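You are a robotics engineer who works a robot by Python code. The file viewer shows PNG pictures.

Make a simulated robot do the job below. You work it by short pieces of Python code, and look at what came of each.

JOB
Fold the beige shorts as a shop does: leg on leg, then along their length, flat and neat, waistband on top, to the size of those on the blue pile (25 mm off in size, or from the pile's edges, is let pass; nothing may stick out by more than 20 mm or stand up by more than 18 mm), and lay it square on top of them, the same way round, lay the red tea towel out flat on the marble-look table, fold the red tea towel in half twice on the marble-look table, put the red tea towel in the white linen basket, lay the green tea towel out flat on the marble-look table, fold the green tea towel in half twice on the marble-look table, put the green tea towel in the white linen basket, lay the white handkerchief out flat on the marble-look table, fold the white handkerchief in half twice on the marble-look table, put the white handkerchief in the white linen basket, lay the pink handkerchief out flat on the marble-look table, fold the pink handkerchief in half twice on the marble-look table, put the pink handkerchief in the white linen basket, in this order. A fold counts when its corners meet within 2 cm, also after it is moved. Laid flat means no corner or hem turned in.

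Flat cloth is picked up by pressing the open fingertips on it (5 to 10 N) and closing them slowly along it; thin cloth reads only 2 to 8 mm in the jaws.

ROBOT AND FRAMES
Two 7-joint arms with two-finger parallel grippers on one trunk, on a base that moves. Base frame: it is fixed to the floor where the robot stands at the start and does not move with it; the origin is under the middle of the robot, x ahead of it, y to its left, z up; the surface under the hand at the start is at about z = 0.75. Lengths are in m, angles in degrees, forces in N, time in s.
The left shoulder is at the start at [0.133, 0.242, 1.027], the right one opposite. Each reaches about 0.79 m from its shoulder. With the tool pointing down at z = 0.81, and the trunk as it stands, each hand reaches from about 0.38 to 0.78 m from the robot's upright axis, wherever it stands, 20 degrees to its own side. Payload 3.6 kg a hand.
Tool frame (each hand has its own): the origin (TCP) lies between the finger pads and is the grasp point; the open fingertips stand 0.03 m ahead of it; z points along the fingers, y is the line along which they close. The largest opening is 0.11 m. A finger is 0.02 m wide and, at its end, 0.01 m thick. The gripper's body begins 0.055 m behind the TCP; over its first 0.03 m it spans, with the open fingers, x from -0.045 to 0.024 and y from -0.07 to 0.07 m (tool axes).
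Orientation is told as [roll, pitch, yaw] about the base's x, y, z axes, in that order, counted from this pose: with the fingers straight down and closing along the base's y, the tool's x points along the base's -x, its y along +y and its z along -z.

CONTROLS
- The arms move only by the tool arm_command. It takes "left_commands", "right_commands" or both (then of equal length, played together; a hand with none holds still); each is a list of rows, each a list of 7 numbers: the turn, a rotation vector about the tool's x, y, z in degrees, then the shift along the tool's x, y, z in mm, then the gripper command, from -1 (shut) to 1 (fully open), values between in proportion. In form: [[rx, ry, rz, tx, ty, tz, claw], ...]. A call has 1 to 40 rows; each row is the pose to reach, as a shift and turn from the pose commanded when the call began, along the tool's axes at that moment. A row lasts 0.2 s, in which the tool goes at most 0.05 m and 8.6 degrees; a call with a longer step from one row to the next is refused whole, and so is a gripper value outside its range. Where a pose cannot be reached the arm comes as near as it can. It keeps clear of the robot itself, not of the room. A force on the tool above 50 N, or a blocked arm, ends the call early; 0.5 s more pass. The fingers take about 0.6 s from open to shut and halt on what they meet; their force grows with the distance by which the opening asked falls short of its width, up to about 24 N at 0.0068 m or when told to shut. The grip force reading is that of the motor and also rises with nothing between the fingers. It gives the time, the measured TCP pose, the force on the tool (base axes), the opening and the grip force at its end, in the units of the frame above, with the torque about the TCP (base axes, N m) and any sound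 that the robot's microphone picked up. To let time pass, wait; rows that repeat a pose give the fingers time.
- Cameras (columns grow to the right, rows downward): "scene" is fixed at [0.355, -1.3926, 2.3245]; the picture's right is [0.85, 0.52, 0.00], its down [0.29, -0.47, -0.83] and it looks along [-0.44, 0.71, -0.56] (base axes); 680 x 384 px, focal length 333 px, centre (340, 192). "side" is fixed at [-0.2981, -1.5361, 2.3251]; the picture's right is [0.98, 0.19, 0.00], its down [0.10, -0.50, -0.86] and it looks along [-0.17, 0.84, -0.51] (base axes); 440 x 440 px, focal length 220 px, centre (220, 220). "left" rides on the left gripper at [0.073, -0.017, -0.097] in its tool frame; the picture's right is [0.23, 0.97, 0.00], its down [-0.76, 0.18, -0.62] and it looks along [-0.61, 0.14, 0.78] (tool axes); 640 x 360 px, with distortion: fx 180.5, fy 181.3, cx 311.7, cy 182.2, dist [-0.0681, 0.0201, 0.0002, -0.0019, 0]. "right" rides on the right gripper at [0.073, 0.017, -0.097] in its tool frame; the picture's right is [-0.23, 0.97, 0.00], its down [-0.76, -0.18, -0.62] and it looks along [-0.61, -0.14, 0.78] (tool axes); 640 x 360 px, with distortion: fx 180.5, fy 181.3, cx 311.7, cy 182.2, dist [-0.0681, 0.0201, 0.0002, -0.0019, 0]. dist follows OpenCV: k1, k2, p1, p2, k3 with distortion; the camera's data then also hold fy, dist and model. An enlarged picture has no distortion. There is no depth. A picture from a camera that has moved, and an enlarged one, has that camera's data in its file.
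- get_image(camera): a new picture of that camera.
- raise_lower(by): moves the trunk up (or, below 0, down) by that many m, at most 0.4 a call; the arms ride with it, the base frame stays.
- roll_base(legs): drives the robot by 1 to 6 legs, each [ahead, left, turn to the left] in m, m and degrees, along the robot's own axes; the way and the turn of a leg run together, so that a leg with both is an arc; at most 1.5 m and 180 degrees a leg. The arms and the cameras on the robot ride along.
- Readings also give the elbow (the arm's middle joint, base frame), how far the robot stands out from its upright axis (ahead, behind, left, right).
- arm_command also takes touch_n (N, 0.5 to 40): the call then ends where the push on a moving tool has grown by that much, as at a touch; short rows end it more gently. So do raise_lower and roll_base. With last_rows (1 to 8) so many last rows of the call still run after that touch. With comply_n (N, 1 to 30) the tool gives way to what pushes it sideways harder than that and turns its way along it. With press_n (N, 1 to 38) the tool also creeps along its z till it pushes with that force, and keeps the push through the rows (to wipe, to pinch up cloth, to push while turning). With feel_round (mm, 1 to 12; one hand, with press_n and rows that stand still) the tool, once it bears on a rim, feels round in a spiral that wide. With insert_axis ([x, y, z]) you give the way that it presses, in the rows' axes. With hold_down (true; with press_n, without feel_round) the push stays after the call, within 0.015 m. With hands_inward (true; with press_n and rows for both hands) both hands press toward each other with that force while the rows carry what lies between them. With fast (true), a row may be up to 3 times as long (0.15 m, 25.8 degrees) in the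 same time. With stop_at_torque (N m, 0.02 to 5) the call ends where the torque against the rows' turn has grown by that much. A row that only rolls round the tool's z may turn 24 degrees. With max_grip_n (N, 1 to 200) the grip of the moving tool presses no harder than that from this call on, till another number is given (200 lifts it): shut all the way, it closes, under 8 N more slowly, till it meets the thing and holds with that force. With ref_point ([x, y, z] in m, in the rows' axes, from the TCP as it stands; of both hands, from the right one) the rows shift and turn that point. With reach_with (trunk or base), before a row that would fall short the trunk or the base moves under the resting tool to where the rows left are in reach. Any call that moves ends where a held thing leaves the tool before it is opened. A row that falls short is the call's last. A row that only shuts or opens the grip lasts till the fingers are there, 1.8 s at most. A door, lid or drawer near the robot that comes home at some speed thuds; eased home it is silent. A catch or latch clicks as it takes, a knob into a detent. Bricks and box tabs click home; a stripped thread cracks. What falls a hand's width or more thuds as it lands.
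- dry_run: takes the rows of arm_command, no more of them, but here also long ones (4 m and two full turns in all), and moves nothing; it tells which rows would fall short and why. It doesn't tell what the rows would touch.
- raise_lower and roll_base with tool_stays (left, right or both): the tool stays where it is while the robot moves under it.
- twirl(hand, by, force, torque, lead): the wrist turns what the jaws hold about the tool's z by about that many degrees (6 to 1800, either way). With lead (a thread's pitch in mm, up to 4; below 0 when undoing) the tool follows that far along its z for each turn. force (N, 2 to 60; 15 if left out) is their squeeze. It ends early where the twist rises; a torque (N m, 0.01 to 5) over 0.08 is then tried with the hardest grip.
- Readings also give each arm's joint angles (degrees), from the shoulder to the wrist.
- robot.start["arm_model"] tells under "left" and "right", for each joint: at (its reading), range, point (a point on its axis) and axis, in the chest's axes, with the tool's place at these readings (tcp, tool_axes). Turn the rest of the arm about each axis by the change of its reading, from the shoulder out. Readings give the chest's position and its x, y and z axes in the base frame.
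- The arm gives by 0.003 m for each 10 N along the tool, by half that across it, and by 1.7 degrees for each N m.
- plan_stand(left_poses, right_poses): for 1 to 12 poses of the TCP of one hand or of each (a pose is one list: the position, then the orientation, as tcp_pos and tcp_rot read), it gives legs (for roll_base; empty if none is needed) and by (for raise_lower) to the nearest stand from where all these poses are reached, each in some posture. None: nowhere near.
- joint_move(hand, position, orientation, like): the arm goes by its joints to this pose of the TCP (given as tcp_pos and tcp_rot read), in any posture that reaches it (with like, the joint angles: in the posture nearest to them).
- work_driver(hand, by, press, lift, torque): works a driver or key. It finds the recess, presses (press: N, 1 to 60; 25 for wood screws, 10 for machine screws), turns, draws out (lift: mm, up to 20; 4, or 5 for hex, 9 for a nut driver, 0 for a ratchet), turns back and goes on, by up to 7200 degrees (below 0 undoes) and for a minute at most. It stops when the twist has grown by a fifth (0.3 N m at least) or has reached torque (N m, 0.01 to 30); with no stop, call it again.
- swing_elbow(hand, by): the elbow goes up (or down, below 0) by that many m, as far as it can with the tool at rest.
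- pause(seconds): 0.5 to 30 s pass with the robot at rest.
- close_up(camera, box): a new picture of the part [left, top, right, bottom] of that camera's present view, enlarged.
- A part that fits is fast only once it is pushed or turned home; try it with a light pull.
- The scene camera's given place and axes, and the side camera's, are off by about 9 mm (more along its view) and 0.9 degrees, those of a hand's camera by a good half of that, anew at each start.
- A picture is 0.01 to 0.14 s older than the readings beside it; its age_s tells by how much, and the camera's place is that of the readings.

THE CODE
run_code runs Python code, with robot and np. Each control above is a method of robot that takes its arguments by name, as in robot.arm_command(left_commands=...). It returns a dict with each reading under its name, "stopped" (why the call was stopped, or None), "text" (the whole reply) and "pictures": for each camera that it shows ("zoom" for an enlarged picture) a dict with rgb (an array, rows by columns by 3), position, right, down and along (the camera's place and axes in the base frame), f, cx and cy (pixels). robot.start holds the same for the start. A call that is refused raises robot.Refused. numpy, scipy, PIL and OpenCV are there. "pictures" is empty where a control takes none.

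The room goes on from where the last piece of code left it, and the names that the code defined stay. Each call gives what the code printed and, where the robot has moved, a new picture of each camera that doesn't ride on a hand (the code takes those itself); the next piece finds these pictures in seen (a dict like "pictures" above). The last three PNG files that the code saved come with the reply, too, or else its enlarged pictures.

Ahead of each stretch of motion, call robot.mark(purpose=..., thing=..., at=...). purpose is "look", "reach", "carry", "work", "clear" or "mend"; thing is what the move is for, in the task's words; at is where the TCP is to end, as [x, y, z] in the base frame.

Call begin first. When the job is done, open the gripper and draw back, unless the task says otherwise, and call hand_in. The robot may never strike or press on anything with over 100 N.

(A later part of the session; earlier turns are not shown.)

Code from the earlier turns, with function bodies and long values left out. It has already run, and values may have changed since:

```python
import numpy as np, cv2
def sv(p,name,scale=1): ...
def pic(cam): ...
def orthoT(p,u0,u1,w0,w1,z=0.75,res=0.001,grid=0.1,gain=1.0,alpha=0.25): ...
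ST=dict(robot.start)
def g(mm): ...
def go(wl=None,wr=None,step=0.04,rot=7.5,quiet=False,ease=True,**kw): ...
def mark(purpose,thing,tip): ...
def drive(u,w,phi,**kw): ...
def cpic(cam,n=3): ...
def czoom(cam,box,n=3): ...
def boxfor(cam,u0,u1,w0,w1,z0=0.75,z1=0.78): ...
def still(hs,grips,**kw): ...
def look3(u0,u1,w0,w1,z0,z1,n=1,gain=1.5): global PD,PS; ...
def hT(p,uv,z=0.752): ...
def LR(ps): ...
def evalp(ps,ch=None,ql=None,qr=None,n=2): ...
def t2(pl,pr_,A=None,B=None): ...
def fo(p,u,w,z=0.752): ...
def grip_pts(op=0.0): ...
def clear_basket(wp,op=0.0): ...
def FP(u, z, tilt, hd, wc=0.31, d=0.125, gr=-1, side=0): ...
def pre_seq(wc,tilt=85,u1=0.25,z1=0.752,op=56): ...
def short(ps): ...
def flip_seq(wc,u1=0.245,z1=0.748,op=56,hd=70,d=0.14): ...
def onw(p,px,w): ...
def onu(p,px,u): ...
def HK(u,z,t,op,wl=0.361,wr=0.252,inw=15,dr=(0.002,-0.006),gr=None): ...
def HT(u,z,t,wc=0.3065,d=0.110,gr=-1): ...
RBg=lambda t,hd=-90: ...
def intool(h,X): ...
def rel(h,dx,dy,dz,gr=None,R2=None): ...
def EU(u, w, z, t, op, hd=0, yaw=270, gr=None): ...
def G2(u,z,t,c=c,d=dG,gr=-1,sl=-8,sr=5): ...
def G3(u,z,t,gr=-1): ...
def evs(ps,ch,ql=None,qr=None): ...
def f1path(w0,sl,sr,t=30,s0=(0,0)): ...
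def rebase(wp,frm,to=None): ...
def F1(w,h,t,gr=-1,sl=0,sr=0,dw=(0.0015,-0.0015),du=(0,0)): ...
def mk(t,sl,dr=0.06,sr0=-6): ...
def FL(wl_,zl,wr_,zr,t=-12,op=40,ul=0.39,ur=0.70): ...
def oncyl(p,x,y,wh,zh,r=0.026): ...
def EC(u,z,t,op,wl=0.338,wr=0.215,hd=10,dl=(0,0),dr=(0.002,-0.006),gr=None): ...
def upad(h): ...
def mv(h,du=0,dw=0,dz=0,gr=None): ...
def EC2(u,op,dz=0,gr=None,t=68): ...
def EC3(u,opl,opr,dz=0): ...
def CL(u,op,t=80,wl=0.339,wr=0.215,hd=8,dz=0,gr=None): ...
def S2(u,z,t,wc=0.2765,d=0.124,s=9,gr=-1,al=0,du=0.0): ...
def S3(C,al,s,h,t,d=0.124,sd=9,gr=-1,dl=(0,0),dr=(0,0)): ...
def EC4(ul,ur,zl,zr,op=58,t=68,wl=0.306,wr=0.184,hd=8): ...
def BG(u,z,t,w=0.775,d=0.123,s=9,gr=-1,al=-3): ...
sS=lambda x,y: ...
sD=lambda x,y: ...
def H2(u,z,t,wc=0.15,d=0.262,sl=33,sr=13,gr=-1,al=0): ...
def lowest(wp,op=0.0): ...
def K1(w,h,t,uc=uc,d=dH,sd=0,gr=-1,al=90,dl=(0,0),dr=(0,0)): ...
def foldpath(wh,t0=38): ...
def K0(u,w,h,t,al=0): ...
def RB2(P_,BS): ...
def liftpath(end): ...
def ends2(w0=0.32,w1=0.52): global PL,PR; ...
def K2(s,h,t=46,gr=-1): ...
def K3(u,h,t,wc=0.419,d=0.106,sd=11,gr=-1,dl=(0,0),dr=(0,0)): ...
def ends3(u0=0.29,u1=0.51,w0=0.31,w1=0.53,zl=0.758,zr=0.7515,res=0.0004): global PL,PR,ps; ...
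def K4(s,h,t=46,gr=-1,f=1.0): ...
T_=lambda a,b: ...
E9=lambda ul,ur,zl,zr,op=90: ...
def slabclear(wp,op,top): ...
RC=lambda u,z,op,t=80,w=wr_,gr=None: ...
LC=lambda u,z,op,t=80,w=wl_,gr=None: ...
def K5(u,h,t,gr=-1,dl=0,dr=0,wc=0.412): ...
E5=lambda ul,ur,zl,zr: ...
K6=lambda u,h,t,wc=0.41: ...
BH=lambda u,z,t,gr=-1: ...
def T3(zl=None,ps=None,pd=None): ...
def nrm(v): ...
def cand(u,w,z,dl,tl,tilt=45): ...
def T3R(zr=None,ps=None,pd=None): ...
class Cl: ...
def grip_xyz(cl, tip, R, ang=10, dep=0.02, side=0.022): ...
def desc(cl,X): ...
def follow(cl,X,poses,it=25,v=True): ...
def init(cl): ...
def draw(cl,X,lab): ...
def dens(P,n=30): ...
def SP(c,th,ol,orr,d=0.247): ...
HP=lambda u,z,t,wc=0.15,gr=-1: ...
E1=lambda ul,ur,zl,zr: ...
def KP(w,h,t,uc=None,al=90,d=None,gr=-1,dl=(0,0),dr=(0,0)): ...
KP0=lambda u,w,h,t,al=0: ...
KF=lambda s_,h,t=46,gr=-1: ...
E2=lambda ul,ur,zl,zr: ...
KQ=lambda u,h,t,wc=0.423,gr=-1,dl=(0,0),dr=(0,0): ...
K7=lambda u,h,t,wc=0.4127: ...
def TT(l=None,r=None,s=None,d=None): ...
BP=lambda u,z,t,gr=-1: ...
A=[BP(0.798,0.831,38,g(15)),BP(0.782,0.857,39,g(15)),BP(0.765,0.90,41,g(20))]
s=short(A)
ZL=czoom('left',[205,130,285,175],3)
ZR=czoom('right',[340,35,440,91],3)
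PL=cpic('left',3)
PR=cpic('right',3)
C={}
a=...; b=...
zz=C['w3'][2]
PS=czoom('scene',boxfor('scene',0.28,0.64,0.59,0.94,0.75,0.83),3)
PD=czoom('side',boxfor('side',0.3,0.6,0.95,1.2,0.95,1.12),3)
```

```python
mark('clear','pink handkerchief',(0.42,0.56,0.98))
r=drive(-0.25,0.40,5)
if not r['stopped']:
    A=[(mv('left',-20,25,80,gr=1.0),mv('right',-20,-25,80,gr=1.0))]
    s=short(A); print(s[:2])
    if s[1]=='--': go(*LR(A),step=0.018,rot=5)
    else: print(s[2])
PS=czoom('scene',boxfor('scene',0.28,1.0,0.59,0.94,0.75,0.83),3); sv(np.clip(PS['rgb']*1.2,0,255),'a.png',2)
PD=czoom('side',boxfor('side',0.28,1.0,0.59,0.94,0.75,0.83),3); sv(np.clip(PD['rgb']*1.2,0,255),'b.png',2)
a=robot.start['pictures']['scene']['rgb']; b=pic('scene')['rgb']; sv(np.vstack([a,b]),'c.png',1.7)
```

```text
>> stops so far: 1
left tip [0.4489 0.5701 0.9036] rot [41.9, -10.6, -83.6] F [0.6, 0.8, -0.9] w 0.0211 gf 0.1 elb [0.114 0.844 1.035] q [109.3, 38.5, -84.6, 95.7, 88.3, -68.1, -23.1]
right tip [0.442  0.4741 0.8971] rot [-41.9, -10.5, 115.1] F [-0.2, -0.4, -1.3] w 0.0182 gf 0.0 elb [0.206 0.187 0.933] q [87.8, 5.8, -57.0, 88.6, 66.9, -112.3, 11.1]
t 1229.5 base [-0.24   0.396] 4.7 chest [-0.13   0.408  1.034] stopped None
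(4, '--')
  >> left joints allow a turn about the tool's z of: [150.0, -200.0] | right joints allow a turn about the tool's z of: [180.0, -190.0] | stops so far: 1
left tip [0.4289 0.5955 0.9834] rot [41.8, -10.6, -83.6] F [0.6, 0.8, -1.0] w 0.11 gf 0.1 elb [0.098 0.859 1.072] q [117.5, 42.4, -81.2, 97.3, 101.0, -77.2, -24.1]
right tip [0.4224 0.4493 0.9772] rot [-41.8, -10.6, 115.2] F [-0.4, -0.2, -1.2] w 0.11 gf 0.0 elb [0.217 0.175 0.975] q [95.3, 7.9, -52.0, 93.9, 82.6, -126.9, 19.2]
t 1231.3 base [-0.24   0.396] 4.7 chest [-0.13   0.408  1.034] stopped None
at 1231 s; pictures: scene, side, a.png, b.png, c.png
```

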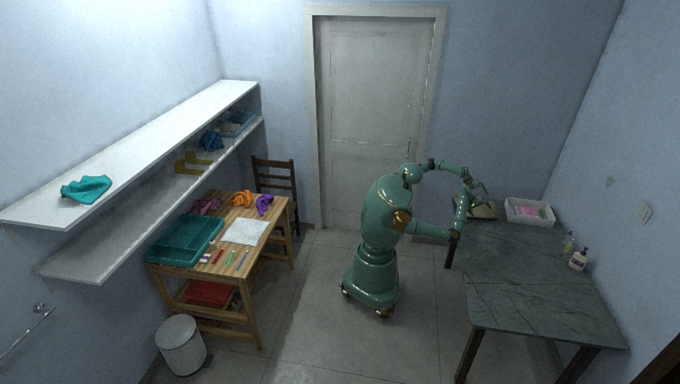

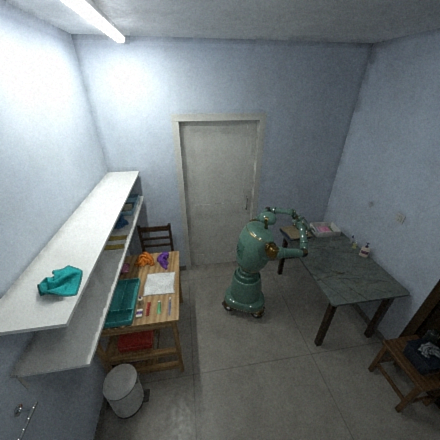

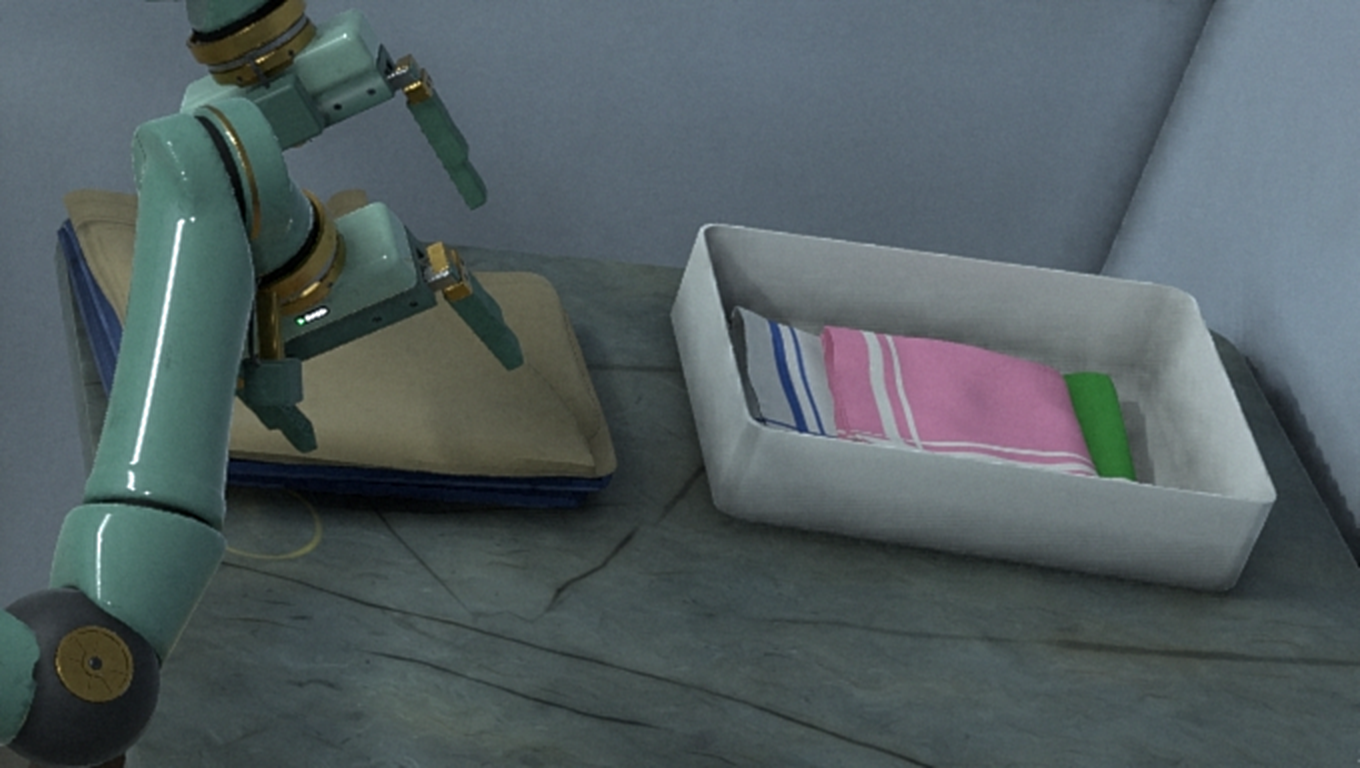

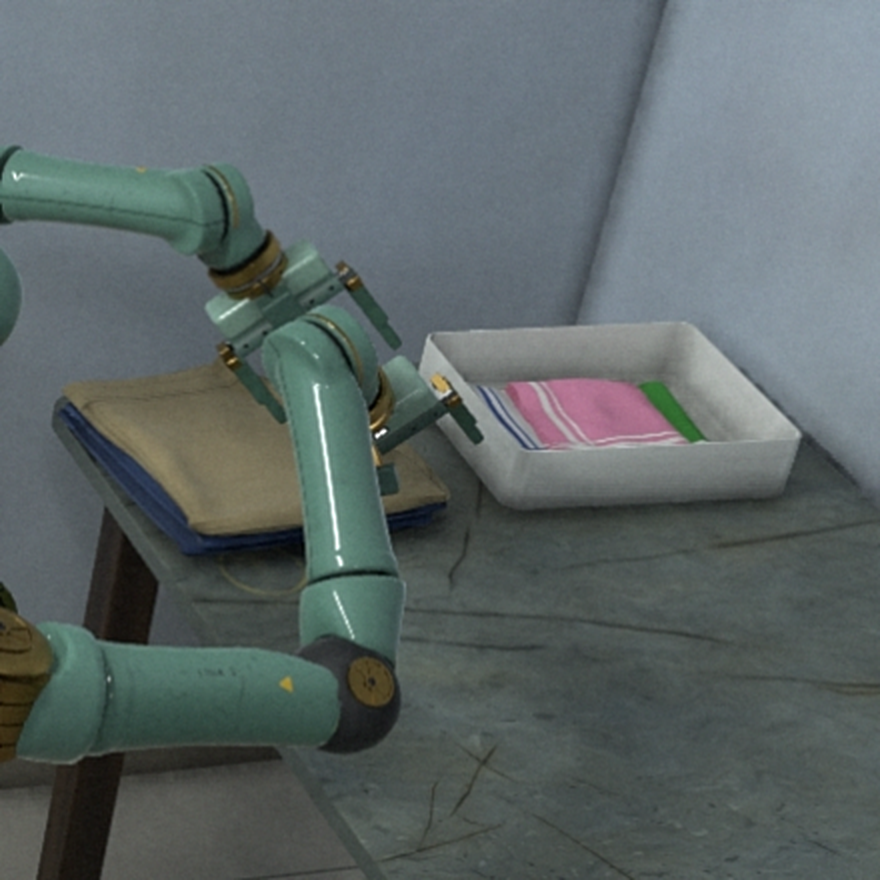

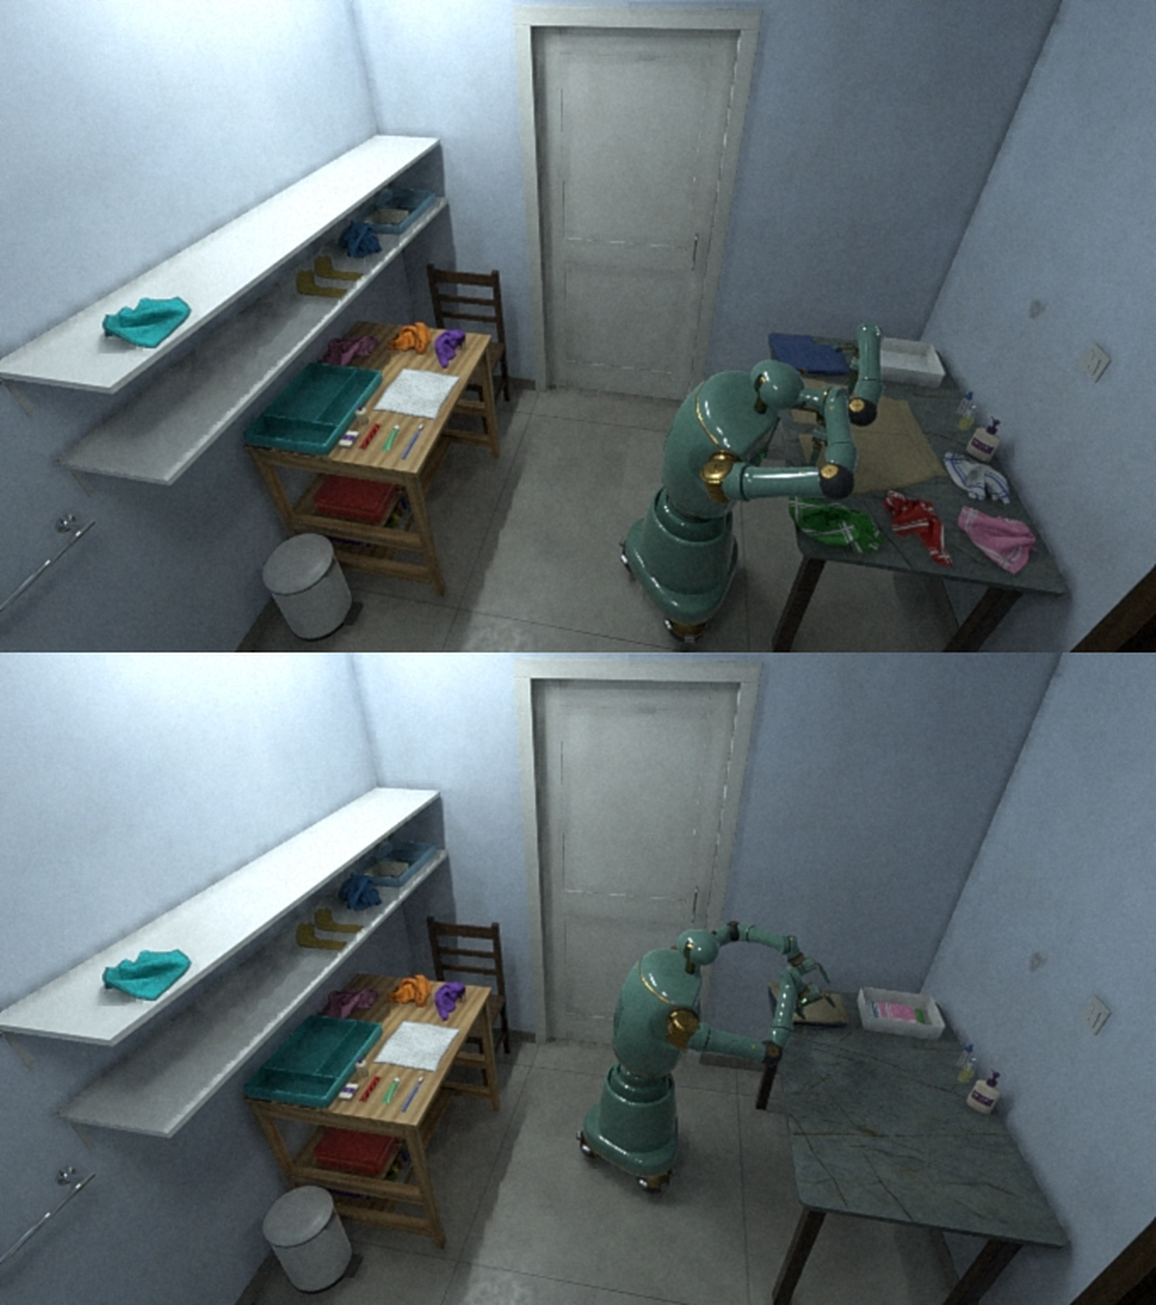

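```python
from PIL import Image
r = robot.get_image(camera="scene")
Image.fromarray(np.asarray(r["pictures"]["scene"]["rgb"]).astype("uint8")).resize((1360,768)).save("final_scene.png")
r2 = robot.get_image(camera="side")
Image.fromarray(np.asarray(r2["pictures"]["side"]["rgb"]).astype("uint8")).resize((880,880)).save("final_side.png")
print(r2["text"][:1200])
```

```text
taken
at 1231 s; pictures: final_scene.png, final_side.png
```

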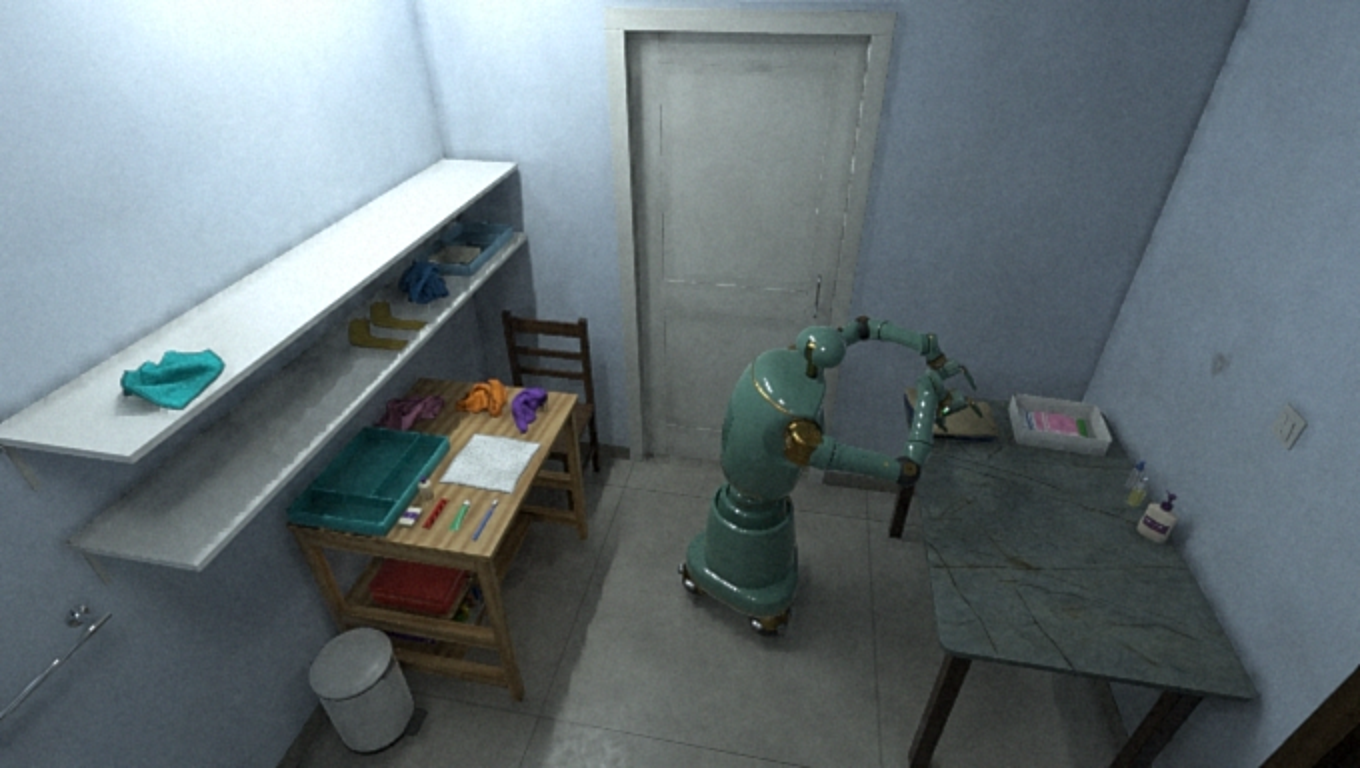

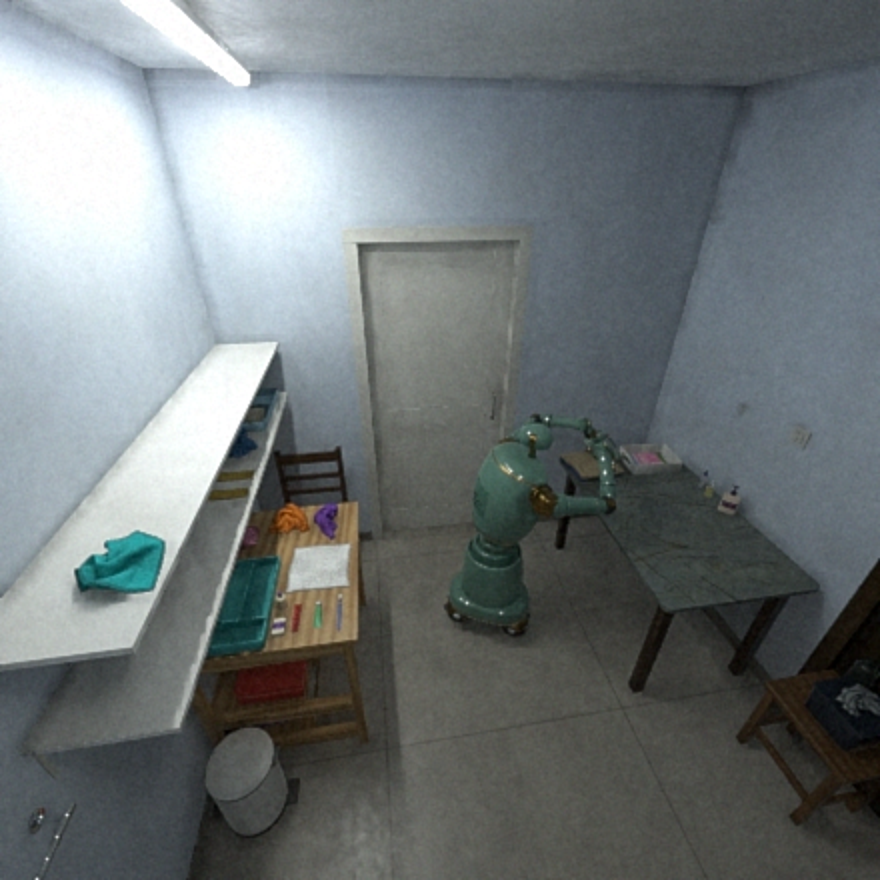

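Request:
hand_in()

```text
Handed in.
```

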